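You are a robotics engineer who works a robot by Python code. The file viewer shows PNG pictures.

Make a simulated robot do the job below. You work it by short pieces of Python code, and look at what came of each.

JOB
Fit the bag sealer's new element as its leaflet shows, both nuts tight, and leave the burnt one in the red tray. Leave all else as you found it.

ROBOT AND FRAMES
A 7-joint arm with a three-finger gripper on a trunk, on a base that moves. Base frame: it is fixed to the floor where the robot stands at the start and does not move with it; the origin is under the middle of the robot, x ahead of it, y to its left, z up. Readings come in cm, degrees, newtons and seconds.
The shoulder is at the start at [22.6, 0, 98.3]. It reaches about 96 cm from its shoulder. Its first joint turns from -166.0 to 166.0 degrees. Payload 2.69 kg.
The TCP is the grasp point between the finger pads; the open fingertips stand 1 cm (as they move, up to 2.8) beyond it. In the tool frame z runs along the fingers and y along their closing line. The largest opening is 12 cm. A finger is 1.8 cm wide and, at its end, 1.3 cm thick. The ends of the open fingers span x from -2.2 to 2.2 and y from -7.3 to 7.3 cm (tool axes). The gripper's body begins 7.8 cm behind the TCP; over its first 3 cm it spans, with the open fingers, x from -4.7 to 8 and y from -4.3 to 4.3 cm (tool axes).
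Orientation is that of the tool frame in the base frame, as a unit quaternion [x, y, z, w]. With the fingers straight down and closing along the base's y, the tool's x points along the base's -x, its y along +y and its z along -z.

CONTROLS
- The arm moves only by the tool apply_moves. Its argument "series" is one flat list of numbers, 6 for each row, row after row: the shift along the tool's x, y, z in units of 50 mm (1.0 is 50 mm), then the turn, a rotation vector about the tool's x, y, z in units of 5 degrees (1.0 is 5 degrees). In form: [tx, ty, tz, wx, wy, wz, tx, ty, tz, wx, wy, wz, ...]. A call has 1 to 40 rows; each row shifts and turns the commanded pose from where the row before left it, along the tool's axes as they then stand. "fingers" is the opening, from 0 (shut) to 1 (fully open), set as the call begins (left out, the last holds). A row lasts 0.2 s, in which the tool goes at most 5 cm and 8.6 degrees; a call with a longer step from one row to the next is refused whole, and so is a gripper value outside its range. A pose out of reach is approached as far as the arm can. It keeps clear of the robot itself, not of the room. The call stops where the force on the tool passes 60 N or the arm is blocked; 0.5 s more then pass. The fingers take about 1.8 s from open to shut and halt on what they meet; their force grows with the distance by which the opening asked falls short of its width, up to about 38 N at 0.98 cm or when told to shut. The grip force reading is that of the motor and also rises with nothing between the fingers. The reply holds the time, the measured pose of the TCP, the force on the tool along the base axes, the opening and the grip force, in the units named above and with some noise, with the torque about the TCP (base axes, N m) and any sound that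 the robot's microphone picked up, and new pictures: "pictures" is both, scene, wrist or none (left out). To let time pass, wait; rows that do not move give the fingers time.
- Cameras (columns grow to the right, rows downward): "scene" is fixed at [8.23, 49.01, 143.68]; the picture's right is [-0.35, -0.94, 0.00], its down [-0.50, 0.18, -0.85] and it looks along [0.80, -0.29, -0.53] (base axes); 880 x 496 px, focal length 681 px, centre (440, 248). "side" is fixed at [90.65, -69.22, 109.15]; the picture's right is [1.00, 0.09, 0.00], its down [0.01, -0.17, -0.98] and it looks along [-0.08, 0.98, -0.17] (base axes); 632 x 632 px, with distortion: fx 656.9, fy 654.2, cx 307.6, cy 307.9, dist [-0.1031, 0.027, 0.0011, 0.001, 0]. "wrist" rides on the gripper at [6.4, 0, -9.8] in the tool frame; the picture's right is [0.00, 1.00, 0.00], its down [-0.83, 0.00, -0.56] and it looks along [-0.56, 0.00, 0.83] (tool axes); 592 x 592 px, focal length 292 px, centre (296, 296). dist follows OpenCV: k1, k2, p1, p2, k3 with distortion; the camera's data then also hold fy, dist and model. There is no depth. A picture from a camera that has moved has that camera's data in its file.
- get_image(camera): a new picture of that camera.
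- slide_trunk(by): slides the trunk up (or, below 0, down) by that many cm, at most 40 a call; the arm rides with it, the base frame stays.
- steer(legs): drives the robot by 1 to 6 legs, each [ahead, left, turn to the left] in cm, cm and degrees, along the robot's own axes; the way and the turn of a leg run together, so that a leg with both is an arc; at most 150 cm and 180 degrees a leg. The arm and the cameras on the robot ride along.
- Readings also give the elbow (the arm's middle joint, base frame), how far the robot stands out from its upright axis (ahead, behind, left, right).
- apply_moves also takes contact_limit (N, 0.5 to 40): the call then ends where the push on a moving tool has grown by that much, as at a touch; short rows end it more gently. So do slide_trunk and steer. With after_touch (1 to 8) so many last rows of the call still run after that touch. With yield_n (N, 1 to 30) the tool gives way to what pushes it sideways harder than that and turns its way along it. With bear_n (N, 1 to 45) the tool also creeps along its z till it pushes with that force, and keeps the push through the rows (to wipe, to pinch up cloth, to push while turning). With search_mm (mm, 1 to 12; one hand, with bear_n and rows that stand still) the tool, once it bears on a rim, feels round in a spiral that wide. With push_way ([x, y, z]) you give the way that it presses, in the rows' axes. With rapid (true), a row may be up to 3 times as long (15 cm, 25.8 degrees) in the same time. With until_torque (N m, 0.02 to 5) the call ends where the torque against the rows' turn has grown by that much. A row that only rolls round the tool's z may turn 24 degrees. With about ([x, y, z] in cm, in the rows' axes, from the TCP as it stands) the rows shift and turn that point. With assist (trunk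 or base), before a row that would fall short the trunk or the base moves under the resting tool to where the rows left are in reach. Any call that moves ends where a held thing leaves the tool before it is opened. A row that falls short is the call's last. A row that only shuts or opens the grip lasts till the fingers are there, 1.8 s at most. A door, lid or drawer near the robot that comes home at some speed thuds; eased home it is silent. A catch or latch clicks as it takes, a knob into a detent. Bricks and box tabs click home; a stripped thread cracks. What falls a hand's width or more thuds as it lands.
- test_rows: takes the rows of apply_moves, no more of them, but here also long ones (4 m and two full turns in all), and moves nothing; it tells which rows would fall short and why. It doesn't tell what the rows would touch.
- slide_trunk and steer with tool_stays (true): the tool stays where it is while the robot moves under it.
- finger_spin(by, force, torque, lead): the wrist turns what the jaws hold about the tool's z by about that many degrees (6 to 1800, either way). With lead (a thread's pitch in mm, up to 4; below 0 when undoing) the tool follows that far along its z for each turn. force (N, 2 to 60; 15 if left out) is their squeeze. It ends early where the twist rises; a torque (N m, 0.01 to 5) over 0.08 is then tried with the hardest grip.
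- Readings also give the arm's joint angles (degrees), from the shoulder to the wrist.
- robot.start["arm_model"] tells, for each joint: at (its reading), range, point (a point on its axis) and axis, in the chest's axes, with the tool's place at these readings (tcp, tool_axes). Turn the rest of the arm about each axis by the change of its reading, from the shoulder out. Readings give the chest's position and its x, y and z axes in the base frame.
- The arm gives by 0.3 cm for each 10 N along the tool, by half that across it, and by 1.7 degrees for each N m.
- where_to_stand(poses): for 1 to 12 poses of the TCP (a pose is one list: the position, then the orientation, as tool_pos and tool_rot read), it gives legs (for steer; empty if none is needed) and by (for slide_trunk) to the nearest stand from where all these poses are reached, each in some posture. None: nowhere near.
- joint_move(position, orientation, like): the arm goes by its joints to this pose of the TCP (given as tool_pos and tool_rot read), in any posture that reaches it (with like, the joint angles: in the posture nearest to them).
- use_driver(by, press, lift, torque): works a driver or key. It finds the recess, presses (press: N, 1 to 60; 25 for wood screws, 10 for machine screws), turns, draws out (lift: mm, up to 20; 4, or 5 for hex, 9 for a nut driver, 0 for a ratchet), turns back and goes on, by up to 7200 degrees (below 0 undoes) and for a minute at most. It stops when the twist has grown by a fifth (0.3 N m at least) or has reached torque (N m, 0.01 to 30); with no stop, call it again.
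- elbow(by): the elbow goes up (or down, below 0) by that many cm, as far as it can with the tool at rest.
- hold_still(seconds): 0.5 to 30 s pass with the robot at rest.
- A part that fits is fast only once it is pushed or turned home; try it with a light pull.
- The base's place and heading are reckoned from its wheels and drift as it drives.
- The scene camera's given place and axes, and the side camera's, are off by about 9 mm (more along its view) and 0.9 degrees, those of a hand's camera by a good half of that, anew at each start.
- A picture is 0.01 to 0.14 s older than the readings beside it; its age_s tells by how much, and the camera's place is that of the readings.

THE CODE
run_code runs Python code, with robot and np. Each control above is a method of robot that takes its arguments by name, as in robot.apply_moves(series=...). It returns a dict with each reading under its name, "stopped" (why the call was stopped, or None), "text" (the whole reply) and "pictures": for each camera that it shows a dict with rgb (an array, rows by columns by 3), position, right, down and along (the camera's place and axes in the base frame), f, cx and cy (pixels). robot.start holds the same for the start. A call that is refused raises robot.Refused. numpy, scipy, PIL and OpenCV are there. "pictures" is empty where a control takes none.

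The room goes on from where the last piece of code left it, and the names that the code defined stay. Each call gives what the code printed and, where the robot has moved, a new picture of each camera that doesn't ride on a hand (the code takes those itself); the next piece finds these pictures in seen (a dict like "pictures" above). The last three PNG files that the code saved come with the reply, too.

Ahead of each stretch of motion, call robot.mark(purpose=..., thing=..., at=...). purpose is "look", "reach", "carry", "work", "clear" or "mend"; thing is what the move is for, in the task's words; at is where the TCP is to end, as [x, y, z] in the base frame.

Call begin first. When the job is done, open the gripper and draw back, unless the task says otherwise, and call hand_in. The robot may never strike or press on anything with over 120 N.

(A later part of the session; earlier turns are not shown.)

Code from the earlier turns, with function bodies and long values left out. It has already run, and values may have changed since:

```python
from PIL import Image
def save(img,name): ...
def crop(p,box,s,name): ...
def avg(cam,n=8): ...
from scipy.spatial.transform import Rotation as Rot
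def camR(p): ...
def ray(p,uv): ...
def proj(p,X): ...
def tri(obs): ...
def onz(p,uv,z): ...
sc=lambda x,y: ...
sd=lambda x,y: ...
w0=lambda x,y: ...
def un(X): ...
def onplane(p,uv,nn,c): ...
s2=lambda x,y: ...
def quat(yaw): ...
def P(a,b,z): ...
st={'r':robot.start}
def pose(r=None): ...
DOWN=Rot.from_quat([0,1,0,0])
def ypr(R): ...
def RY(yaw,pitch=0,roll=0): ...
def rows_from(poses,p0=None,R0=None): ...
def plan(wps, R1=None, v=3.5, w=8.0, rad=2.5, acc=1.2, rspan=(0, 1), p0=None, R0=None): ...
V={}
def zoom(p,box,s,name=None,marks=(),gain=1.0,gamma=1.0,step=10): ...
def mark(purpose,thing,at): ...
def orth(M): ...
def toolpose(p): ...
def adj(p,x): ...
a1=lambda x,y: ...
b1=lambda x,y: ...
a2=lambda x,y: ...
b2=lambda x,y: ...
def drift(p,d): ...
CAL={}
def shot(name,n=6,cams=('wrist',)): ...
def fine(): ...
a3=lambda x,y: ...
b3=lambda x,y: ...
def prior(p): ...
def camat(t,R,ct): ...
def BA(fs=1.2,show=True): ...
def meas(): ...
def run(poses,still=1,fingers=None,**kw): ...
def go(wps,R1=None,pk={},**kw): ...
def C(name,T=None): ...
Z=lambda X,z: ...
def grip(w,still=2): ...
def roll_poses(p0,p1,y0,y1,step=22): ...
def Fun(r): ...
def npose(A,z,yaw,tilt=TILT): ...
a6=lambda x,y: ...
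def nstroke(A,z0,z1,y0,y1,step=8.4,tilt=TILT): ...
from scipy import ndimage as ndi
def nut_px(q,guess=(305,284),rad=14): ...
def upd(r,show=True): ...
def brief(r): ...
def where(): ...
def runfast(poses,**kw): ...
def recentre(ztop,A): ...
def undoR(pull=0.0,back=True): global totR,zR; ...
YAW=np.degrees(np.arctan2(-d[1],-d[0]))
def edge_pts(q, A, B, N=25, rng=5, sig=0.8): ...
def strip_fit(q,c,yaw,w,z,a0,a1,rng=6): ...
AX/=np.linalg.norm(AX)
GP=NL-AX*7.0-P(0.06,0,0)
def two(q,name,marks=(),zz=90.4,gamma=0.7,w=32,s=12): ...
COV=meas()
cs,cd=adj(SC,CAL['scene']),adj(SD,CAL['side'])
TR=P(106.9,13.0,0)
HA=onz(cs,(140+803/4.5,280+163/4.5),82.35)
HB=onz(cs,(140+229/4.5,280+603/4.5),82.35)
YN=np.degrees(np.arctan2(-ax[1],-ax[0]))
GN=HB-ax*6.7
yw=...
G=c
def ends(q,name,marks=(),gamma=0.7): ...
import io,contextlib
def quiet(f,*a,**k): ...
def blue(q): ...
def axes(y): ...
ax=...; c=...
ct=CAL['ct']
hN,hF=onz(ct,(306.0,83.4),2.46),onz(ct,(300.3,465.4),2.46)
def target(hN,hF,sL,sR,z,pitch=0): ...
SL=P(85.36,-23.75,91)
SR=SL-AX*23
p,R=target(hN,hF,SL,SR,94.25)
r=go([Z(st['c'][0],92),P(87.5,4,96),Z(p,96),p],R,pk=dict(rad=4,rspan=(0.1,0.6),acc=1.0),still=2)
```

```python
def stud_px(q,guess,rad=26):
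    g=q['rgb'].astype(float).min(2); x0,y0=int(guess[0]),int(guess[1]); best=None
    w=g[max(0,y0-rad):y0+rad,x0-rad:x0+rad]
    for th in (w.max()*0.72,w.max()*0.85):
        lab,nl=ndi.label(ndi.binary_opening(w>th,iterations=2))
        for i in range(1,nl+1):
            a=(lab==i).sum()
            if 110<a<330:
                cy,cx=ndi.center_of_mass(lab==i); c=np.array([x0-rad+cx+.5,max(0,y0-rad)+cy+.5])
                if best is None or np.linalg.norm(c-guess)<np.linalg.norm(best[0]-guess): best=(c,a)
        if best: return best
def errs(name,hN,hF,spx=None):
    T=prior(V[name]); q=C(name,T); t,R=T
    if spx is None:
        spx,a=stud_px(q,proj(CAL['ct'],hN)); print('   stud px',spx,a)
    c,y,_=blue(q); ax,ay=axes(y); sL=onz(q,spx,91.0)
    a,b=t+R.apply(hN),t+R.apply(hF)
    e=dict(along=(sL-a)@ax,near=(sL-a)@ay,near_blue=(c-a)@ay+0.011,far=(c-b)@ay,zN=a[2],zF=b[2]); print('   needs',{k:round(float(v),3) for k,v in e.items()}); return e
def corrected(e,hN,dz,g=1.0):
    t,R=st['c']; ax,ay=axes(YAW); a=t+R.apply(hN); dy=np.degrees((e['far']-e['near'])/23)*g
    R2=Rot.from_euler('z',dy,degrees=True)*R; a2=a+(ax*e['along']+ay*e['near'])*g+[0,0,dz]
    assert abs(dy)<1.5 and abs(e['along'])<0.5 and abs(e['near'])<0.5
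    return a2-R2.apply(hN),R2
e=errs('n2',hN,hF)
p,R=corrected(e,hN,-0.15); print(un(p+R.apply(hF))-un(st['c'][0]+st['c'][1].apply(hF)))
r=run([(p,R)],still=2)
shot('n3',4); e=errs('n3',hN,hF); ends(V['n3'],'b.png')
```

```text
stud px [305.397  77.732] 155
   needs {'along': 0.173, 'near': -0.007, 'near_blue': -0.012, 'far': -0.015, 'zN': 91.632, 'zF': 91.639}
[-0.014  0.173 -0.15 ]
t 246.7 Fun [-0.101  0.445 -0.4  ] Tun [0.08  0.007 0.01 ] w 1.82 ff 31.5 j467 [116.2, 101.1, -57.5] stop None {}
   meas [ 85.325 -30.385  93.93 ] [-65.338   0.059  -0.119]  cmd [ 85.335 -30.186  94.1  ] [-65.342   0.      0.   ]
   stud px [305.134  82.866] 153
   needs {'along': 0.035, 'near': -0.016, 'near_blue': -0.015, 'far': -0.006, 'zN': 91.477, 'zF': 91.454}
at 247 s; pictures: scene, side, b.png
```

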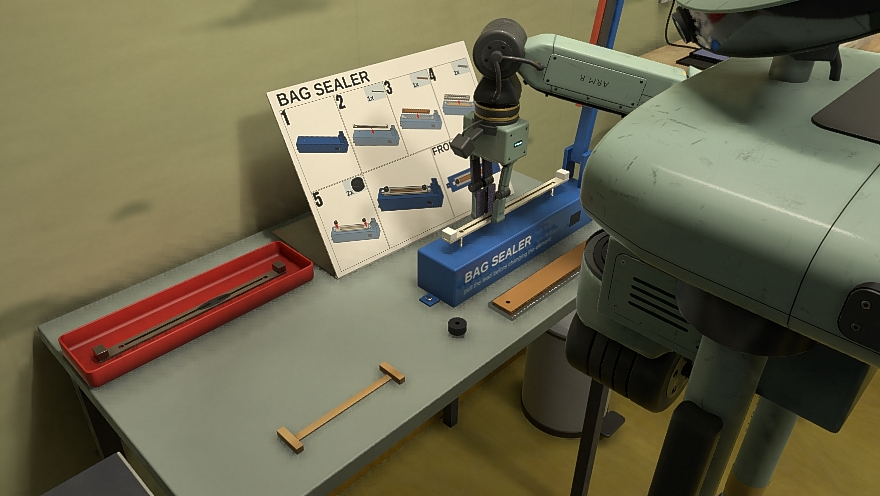

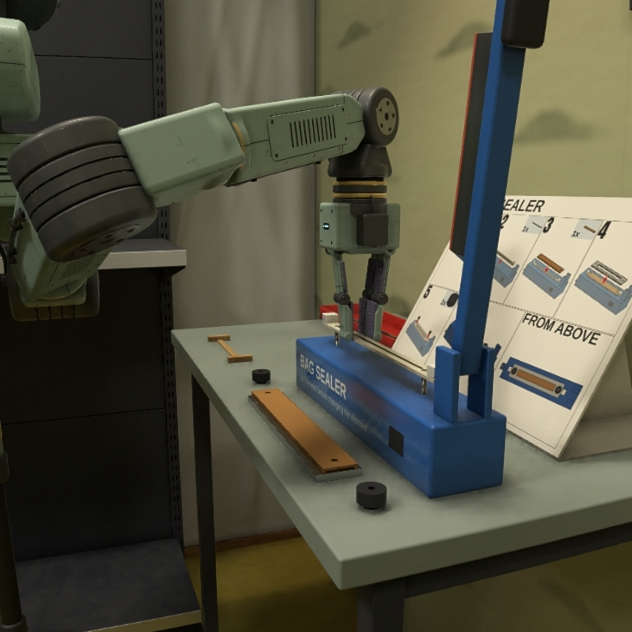

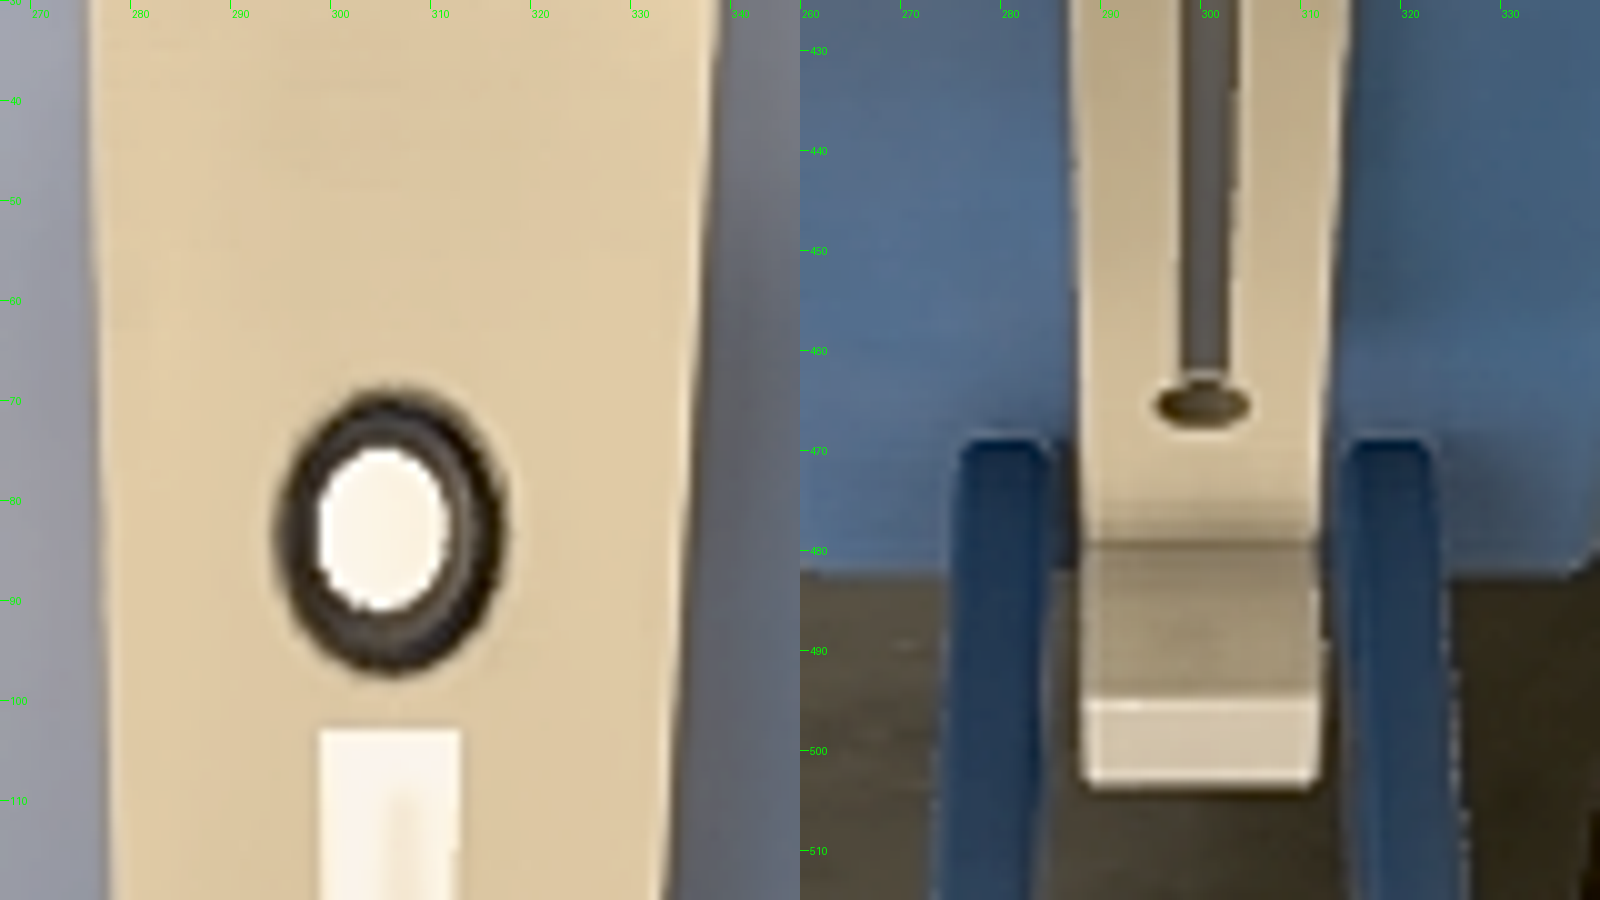

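```python
p,R=corrected(e,hN,-0.1)
pl=[(p,R)]+plan([Z(p,91.5)],R,p0=p,R0=R,v=0.2)
r=run(pl,still=0,contact_limit=3)
shot('n4',cams=('wrist','side')); ends(V['n4'],'b.png')
zoom(V['n4_side'],(300,300,450,410),8,'c.png',gamma=0.7)
```

```text
t 248.3 Fun [ 0.307 -1.468 -0.6  ] Tun [ 0.04  -0.008  0.04 ] w 1.82 ff 31.1 j467 [116.8, 100.7, -57.2] stop stopped in row 5: the force on the tool changed by as much as was asked; the commanded pose now lies on the row's line, as far along as the tool got {}
   meas [ 85.267 -30.348  93.395] [-65.398  -0.03   -0.172]  cmd [ 85.267 -30.348  93.395] [-65.398  -0.03   -0.172]
at 248 s; pictures: scene, side, b.png, c.png
```

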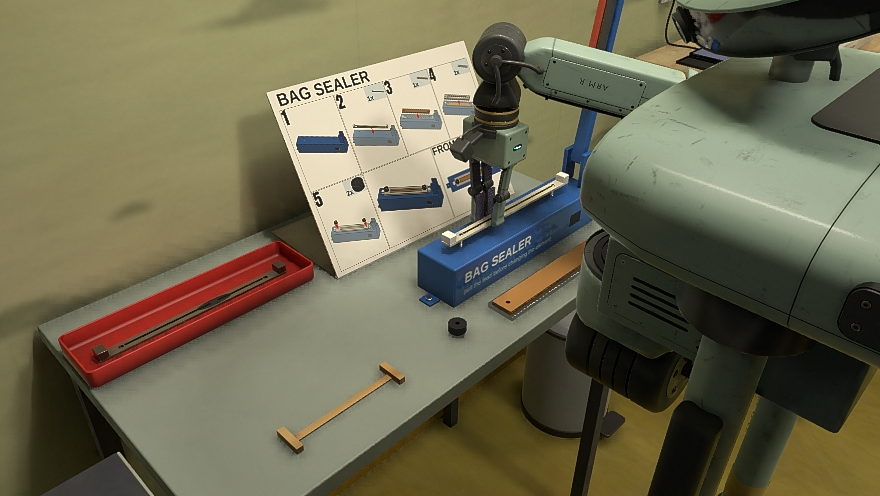

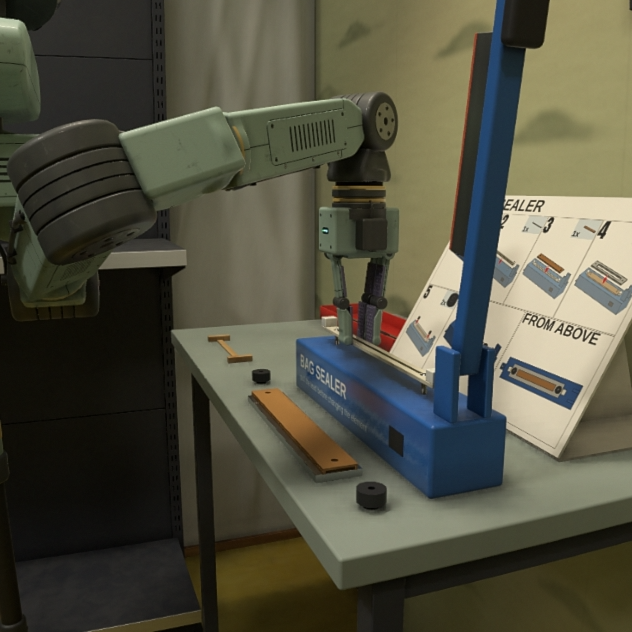

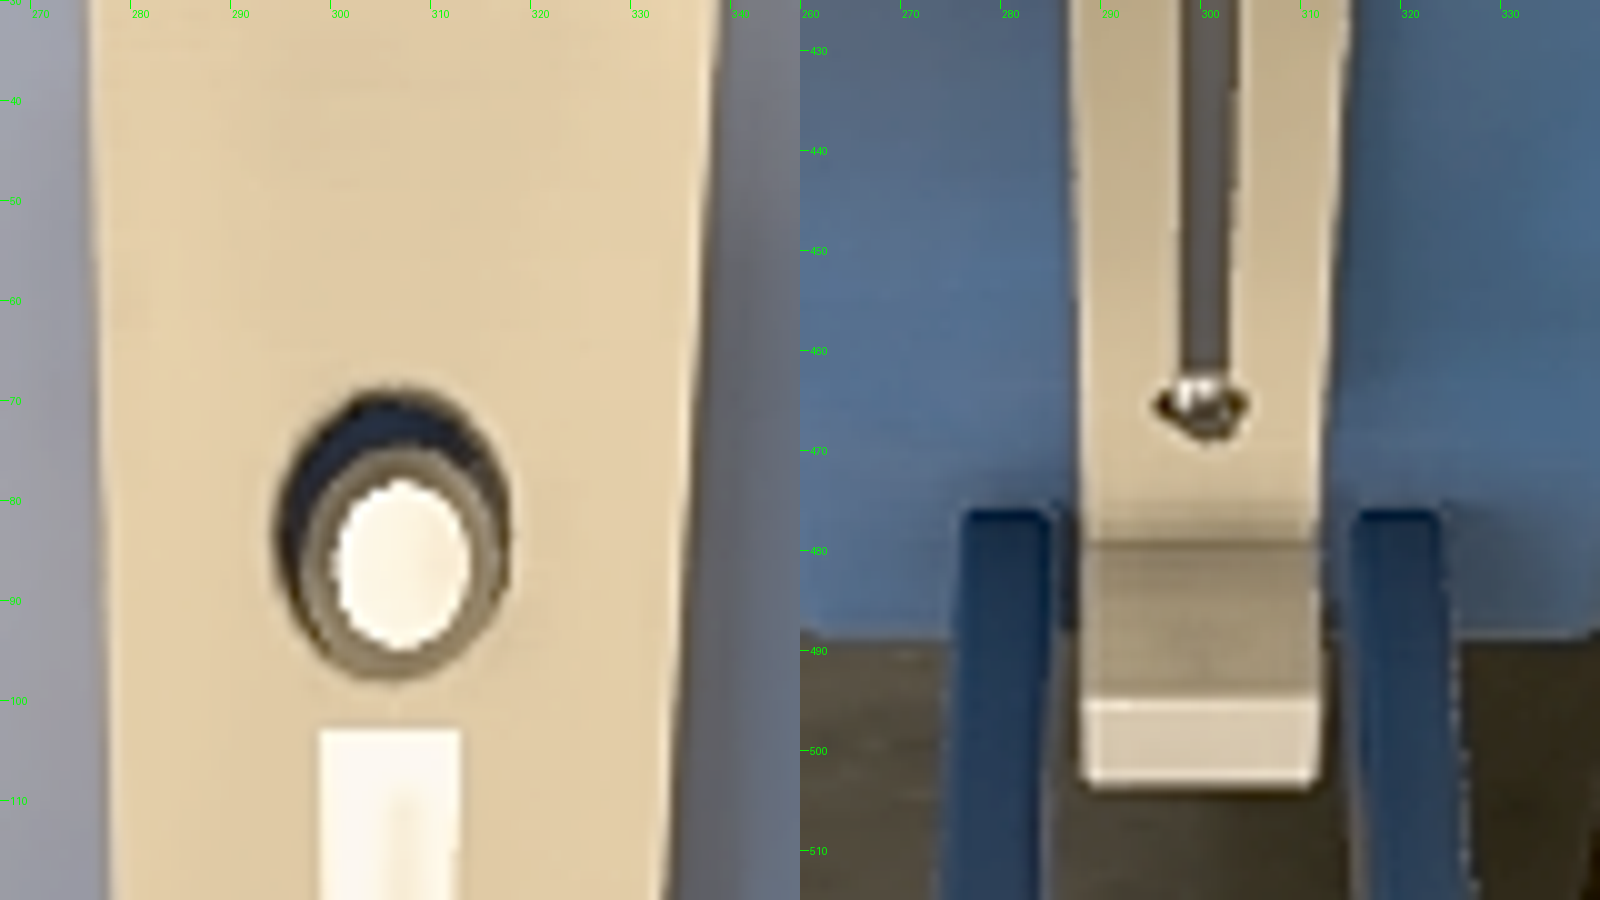

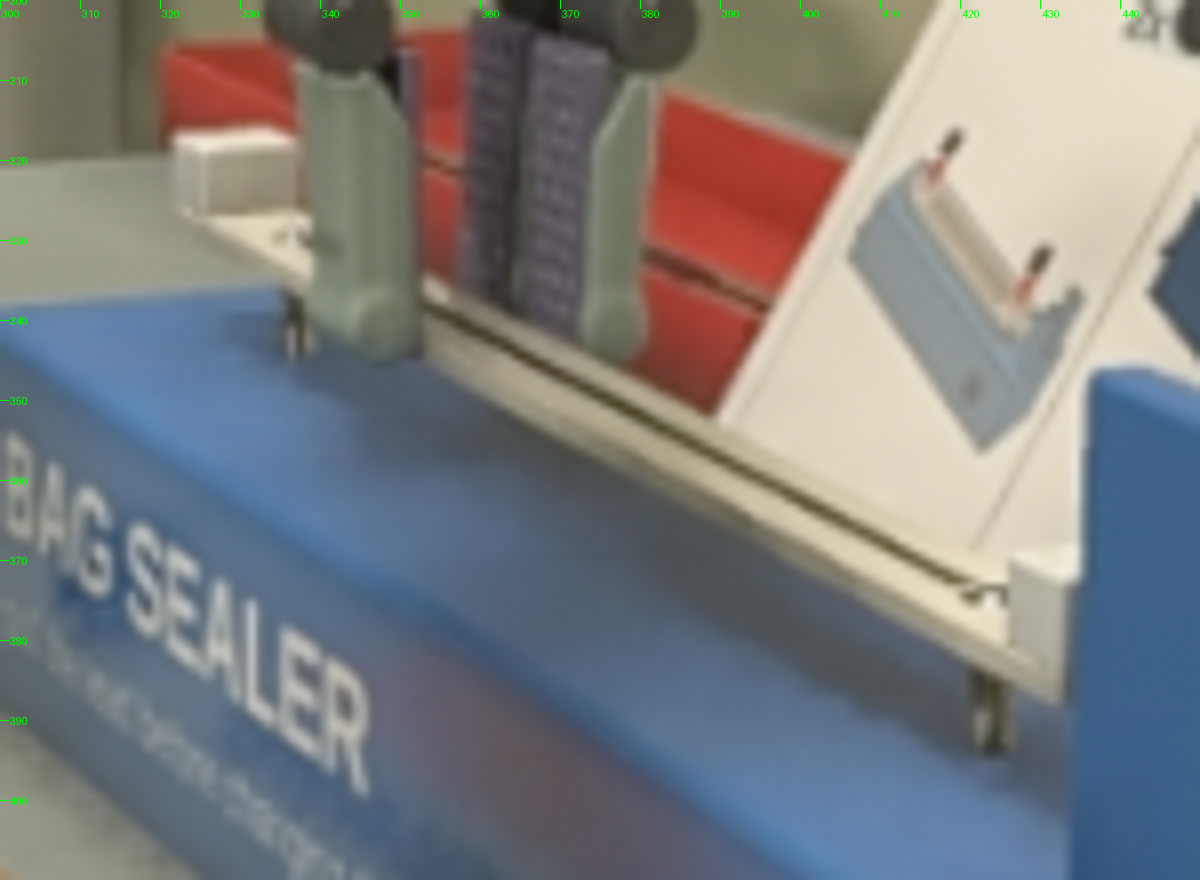

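```python
e=errs('n4',hN,hF); e['along']-=0.04
p,R=corrected(e,hN,-0.1)
pl=[(p,R)]+plan([Z(p,91.45)],R,p0=p,R0=R,v=0.2)
r=run(pl,still=0,contact_limit=5)
shot('n5',cams=('wrist','side')); ends(V['n5'],'b.png')
zoom(V['n5_side'],(300,300,450,410),8,'c.png',gamma=0.7)
```

```text
stud px [307.154  86.525] 162
   needs {'along': -0.08, 'near': 0.035, 'near_blue': 0.034, 'far': 0.04, 'zN': 90.932, 'zF': 90.944}
t 251.2 Fun [ 0.048 -0.133  0.7  ] Tun [-0.059  0.016  0.   ] w 1.82 ff 31.0 j467 [118.0, 99.5, -56.9] stop stopped in row 11: the force on the tool changed by as much as was asked; the commanded pose now lies on the row's line, as far along as the tool got {}
   meas [ 85.416 -30.318  91.861] [-65.39   -0.074  -0.198]  cmd [ 85.416 -30.318  91.861] [-65.39   -0.074  -0.198]
at 251 s; pictures: scene, side, b.png, c.png
```

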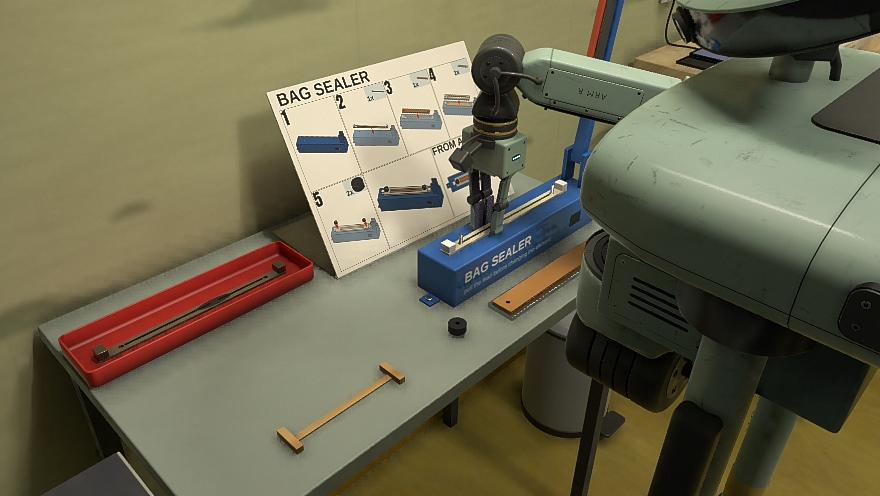

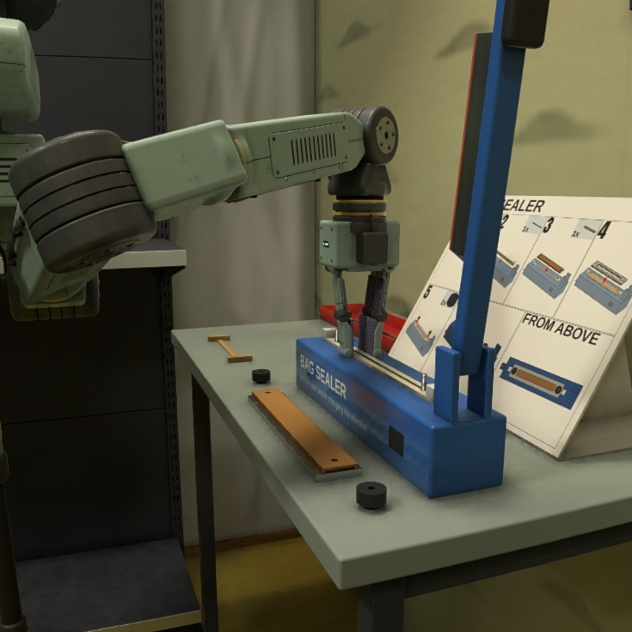

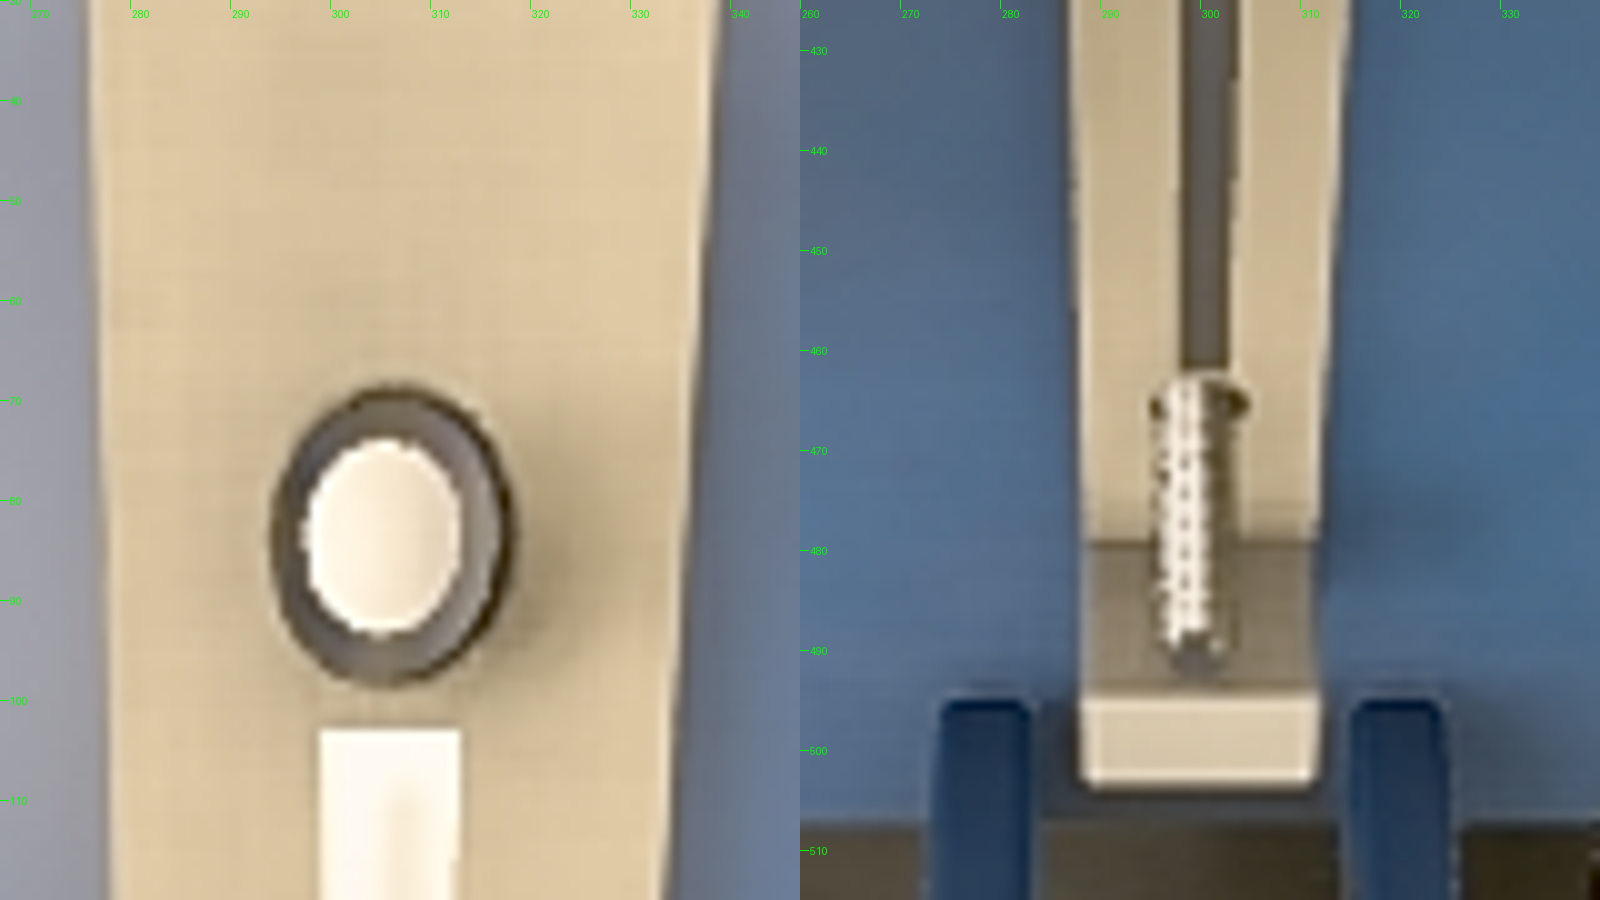

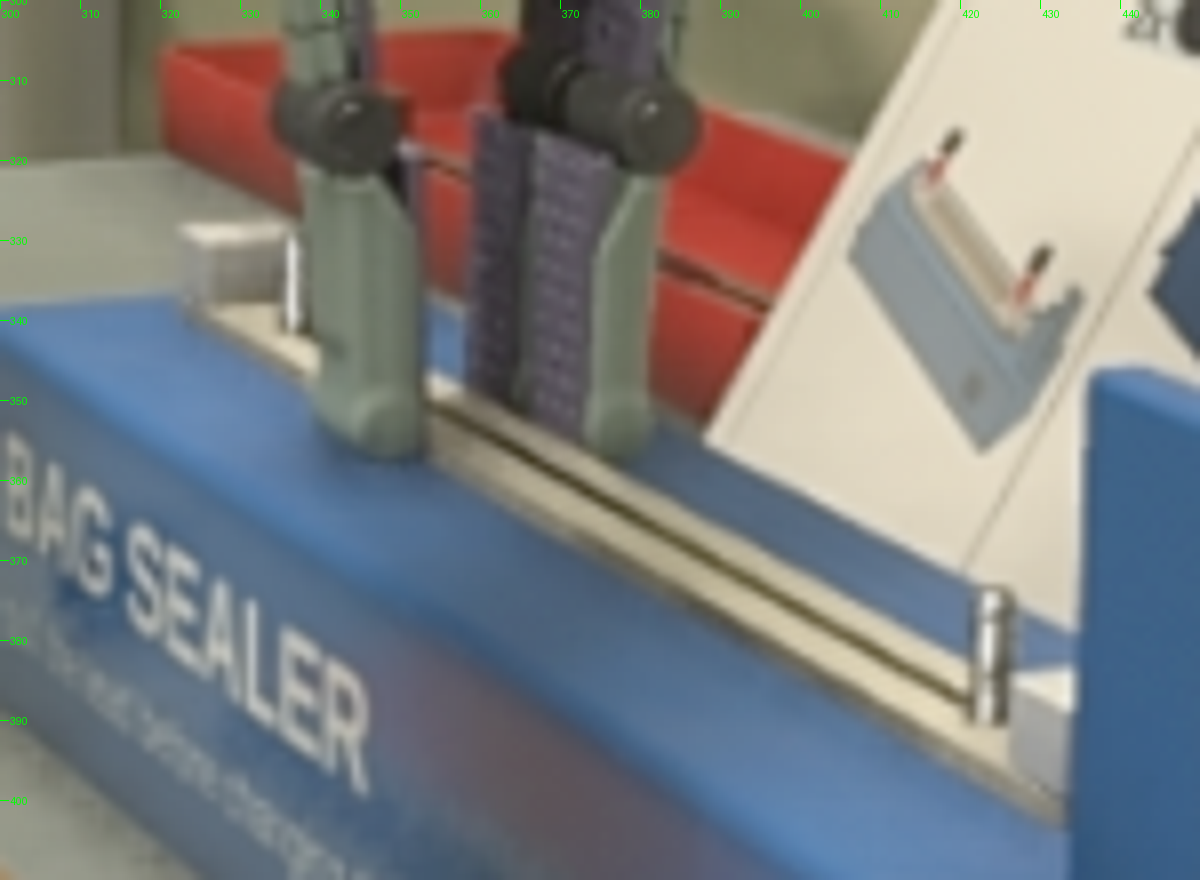

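```python
mark('clear','new element',Z(st['c'][0],96))
run([(st['c'][0]+[0,0,0.03],st['c'][1])],fingers=2.8/12,still=2)
GC=COV[0]+AX*0.2; YC=ypr(COV[1])[0]
mark('reach','element cover',Z(GC,85.65))
r=go([Z(st['c'][0],96.5),Z(GC,96),Z(GC,87.3)],RY(YC),fingers=4.4/12,pk=dict(rad=2.5))
shot('c4',cams=('wrist','side')); q=C('c4')
c,yw,pts=strip_fit(q,GC,YC,3.6,83.35,-15,5,rng=5); print(un(c),yw)
zoom(q,(150,0,450,592),2,'a.png',gamma=0.9,marks=[pts],step=50)
zoom(V['c4_side'],(300,300,450,410),8,'c.png',gamma=0.7)
```

```text
t 252.1 Fun [0.51 0.17 0.18] Tun [ 0.005 -0.013  0.01 ] w 2.83 ff 0.0 j467 [118.0, 99.6, -57.0] stop None {}
   meas [ 85.332 -30.397  91.838] [-65.347  -0.094  -0.152]  cmd [ 85.416 -30.318  91.891] [-65.39   -0.074  -0.198]
t 254.3 Fun [ 0.042  0.091 -0.4  ] Tun [0.   0.   0.02] w 4.44 ff 0.0 j467 [135.6, 95.4, -57.9] stop None {}
   meas [ 75.571 -30.628  87.043] [-65.336  -0.025   0.046]  cmd [ 75.672 -30.665  87.3  ] [-65.584   0.      0.   ]
   edge -1.777 -0.24 mad 0.006
   edge 1.764 -0.16 mad 0.015
[ 75.666 -30.665  83.35 ] -65.38270804819555
at 254 s; pictures: scene, side, a.png, c.png
```

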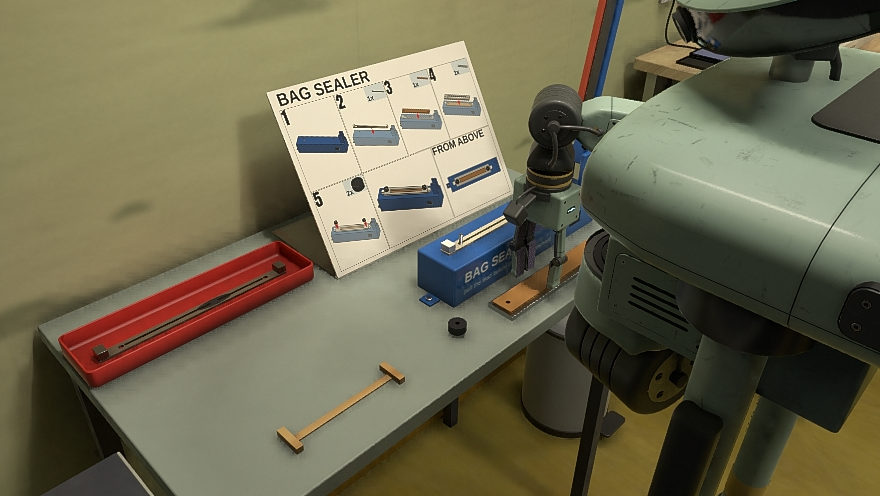

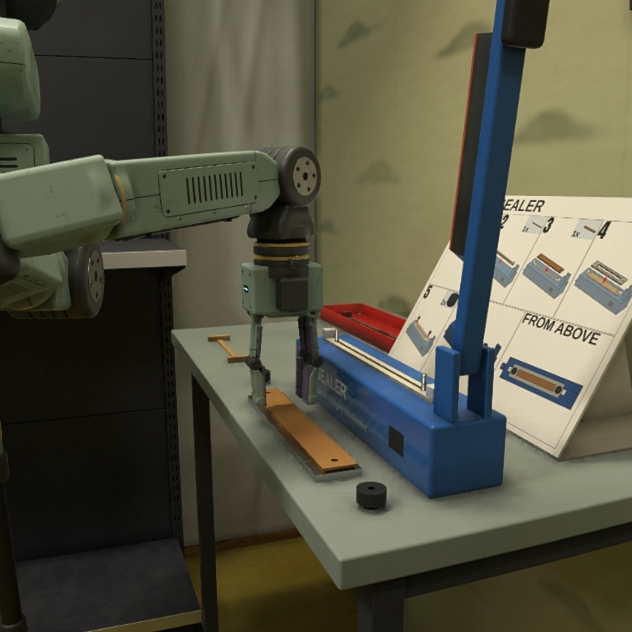

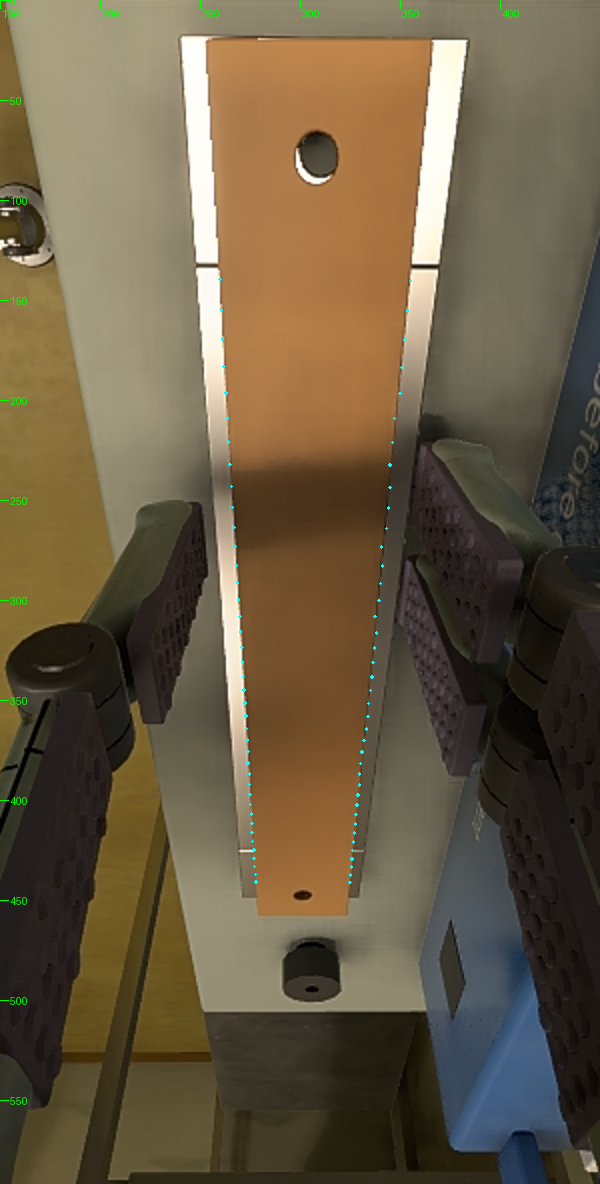

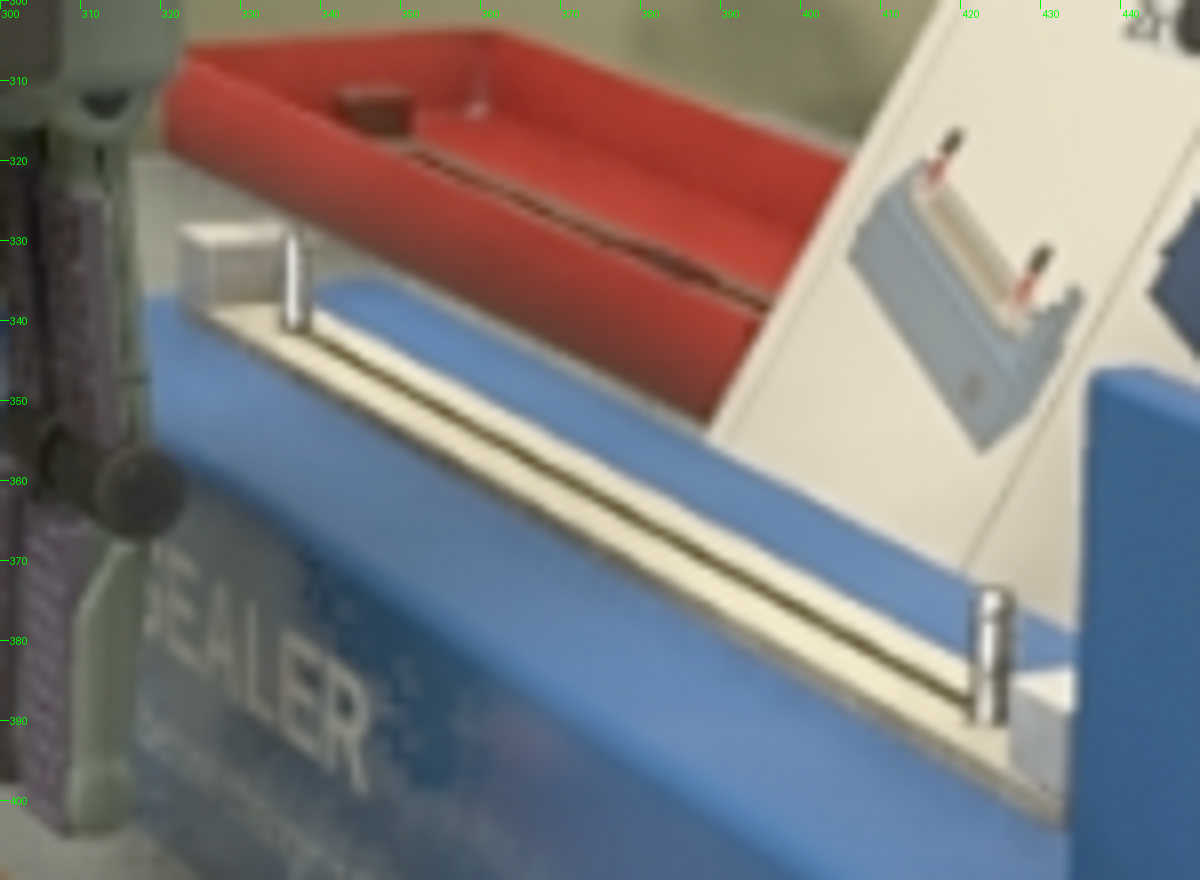

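```python
st['c']=prior(V['c4'])
r=go([Z(c,85.62)],RY(yw),pk=dict(v=0.4,acc=0.2),still=0,contact_limit=3)
r=grip(2.8,still=3)
shot('c5',cams=('wrist','side')); ends(V['c5'],'b.png',gamma=0.9)
zoom(V['c5_side'],(230,350,370,490),7,'c.png',gamma=0.7)
def strip_in_tool(name,w,z0):
    q=C(name,(np.zeros(3),DOWN)); 
    with contextlib.redirect_stdout(io.StringIO()) as f: c,y,p=strip_fit(q,np.zeros(3),0,w,-z0,-14,5,rng=4)
    print(f.getvalue(),c,y)
strip_in_tool('c5',3.6,2.3); strip_in_tool('c2',3.6,2.3)
```

```text
t 255.7 Fun [0.133 0.048 0.1  ] Tun [-0.036  0.017 -0.01 ] w 4.44 ff 0.0 j467 [136.3, 94.5, -57.6] stop None {}
   meas [ 75.614 -30.726  85.766] [-65.405  -0.007   0.043]  cmd [ 75.666 -30.665  85.62 ] [-65.383   0.      0.   ]
t 257.1 Fun [ 0.023  0.144 -0.08 ] Tun [-0.008 -0.018  0.02 ] w 3.61 ff 25.9 j467 [136.1, 94.4, -57.2] stop None {}
   meas [ 75.694 -30.8    85.837] [-65.883  -0.051   0.029]  cmd [ 75.666 -30.665  85.62 ] [-65.383   0.      0.   ]
   edge -1.767 -0.31 mad 0.006
   edge 1.731 -0.2 mad 0.022
 [ 0.    -0.018 -2.3  ] 0.25309517952588173
   edge -1.785 -0.23 mad 0.004
   edge 1.754 -0.31 mad 0.005
 [ 0.    -0.015 -2.3  ] 0.27060659030238354
at 257 s; pictures: scene, side, b.png, c.png
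```

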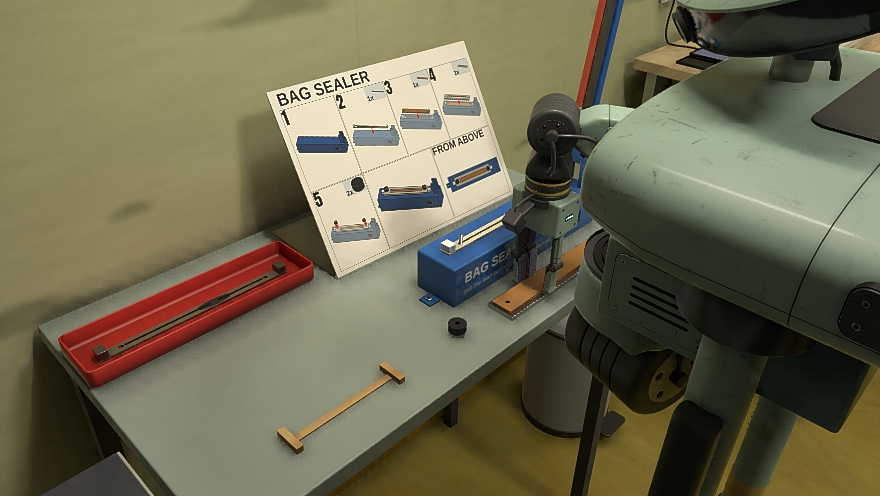

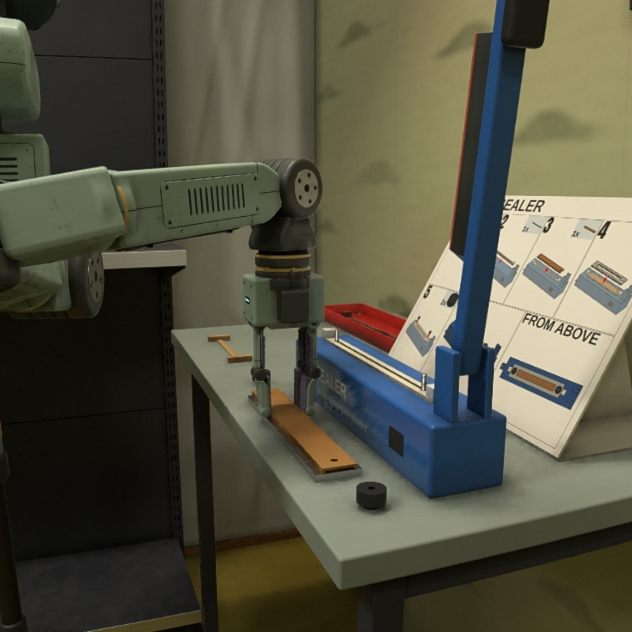

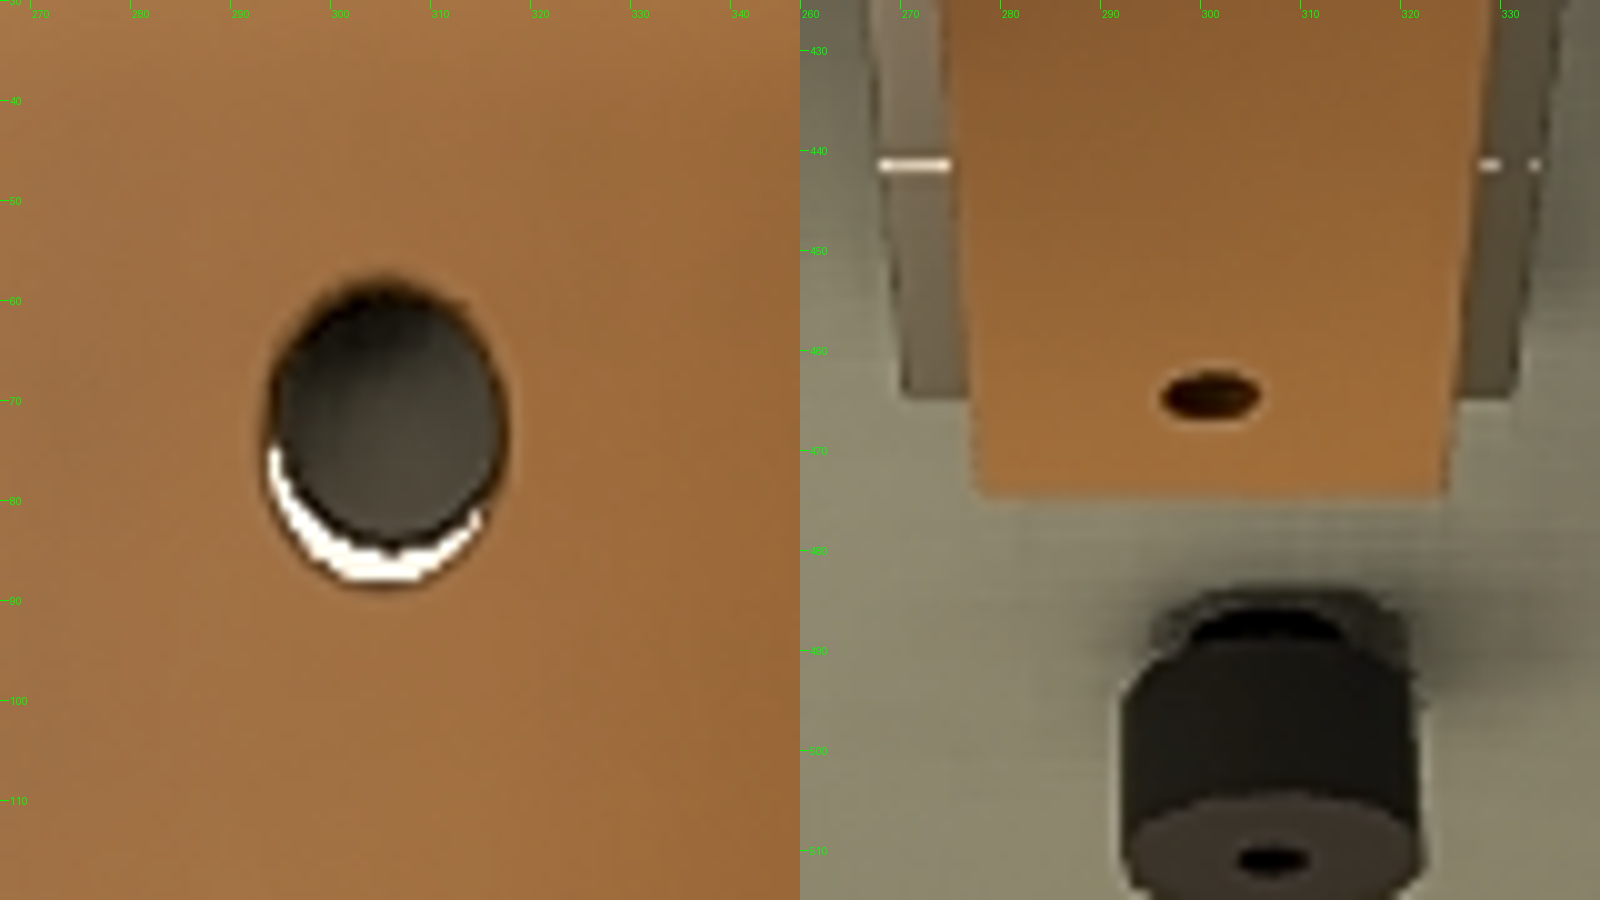

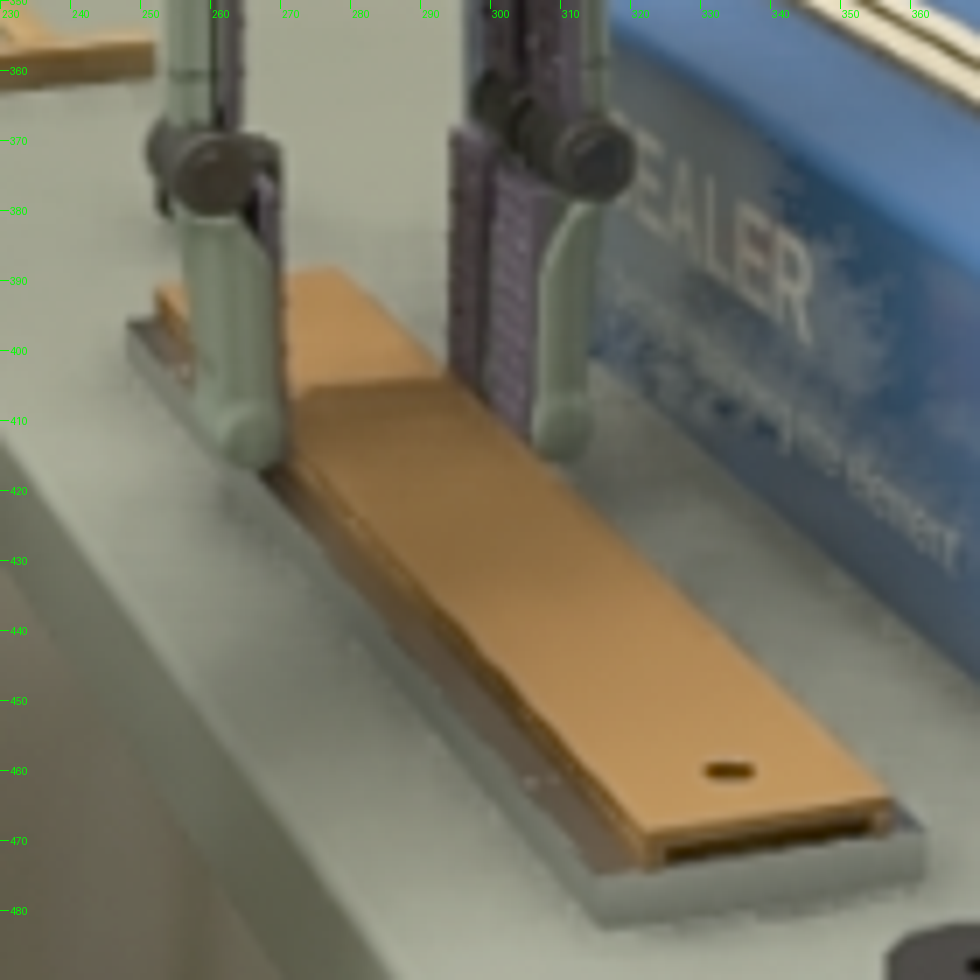

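```python
hN,hF=onz(ct,(305.5,73.5),2.5),onz(ct,(301.0,464.5),2.5); print(hN,hF)
p,R=target(hN,hF,SL,SR,94.25)
mark('carry','element cover',Z(p,92.0))
st['c']=meas()
r=go([Z(st['c'][0],96.2),Z(p,96.2),p],R,pk=dict(rad=2.5,acc=1.0,v=3,rspan=(0.2,0.8)),still=2)
shot('c6',cams=('wrist','side')); ends(V['c6'],'b.png',gamma=0.9)
e=errs('c6',hN,hF)
zoom(V['c6_side'],(300,300,450,410),8,'c.png',gamma=0.7)
```

```text
[ 6.851 -0.048  2.5  ] [-16.014   0.05    2.5  ]
t 259.6 Fun [ 0.15   0.084 -0.89 ] Tun [ 0.045 -0.021  0.01 ] w 3.61 ff 25.9 j467 [116.2, 98.1, -59.1] stop None {}
   meas [ 85.347 -30.47   94.199] [-65.371   0.03    0.269]  cmd [ 85.339 -30.601  94.25 ] [-65.496   0.      0.   ]
   stud px [305.456  81.04 ] 137
   needs {'along': -0.148, 'near': 0.023, 'near_blue': 0.025, 'far': -0.063, 'zN': 91.702, 'zF': 91.69}
at 260 s; pictures: scene, side, b.png, c.png
```

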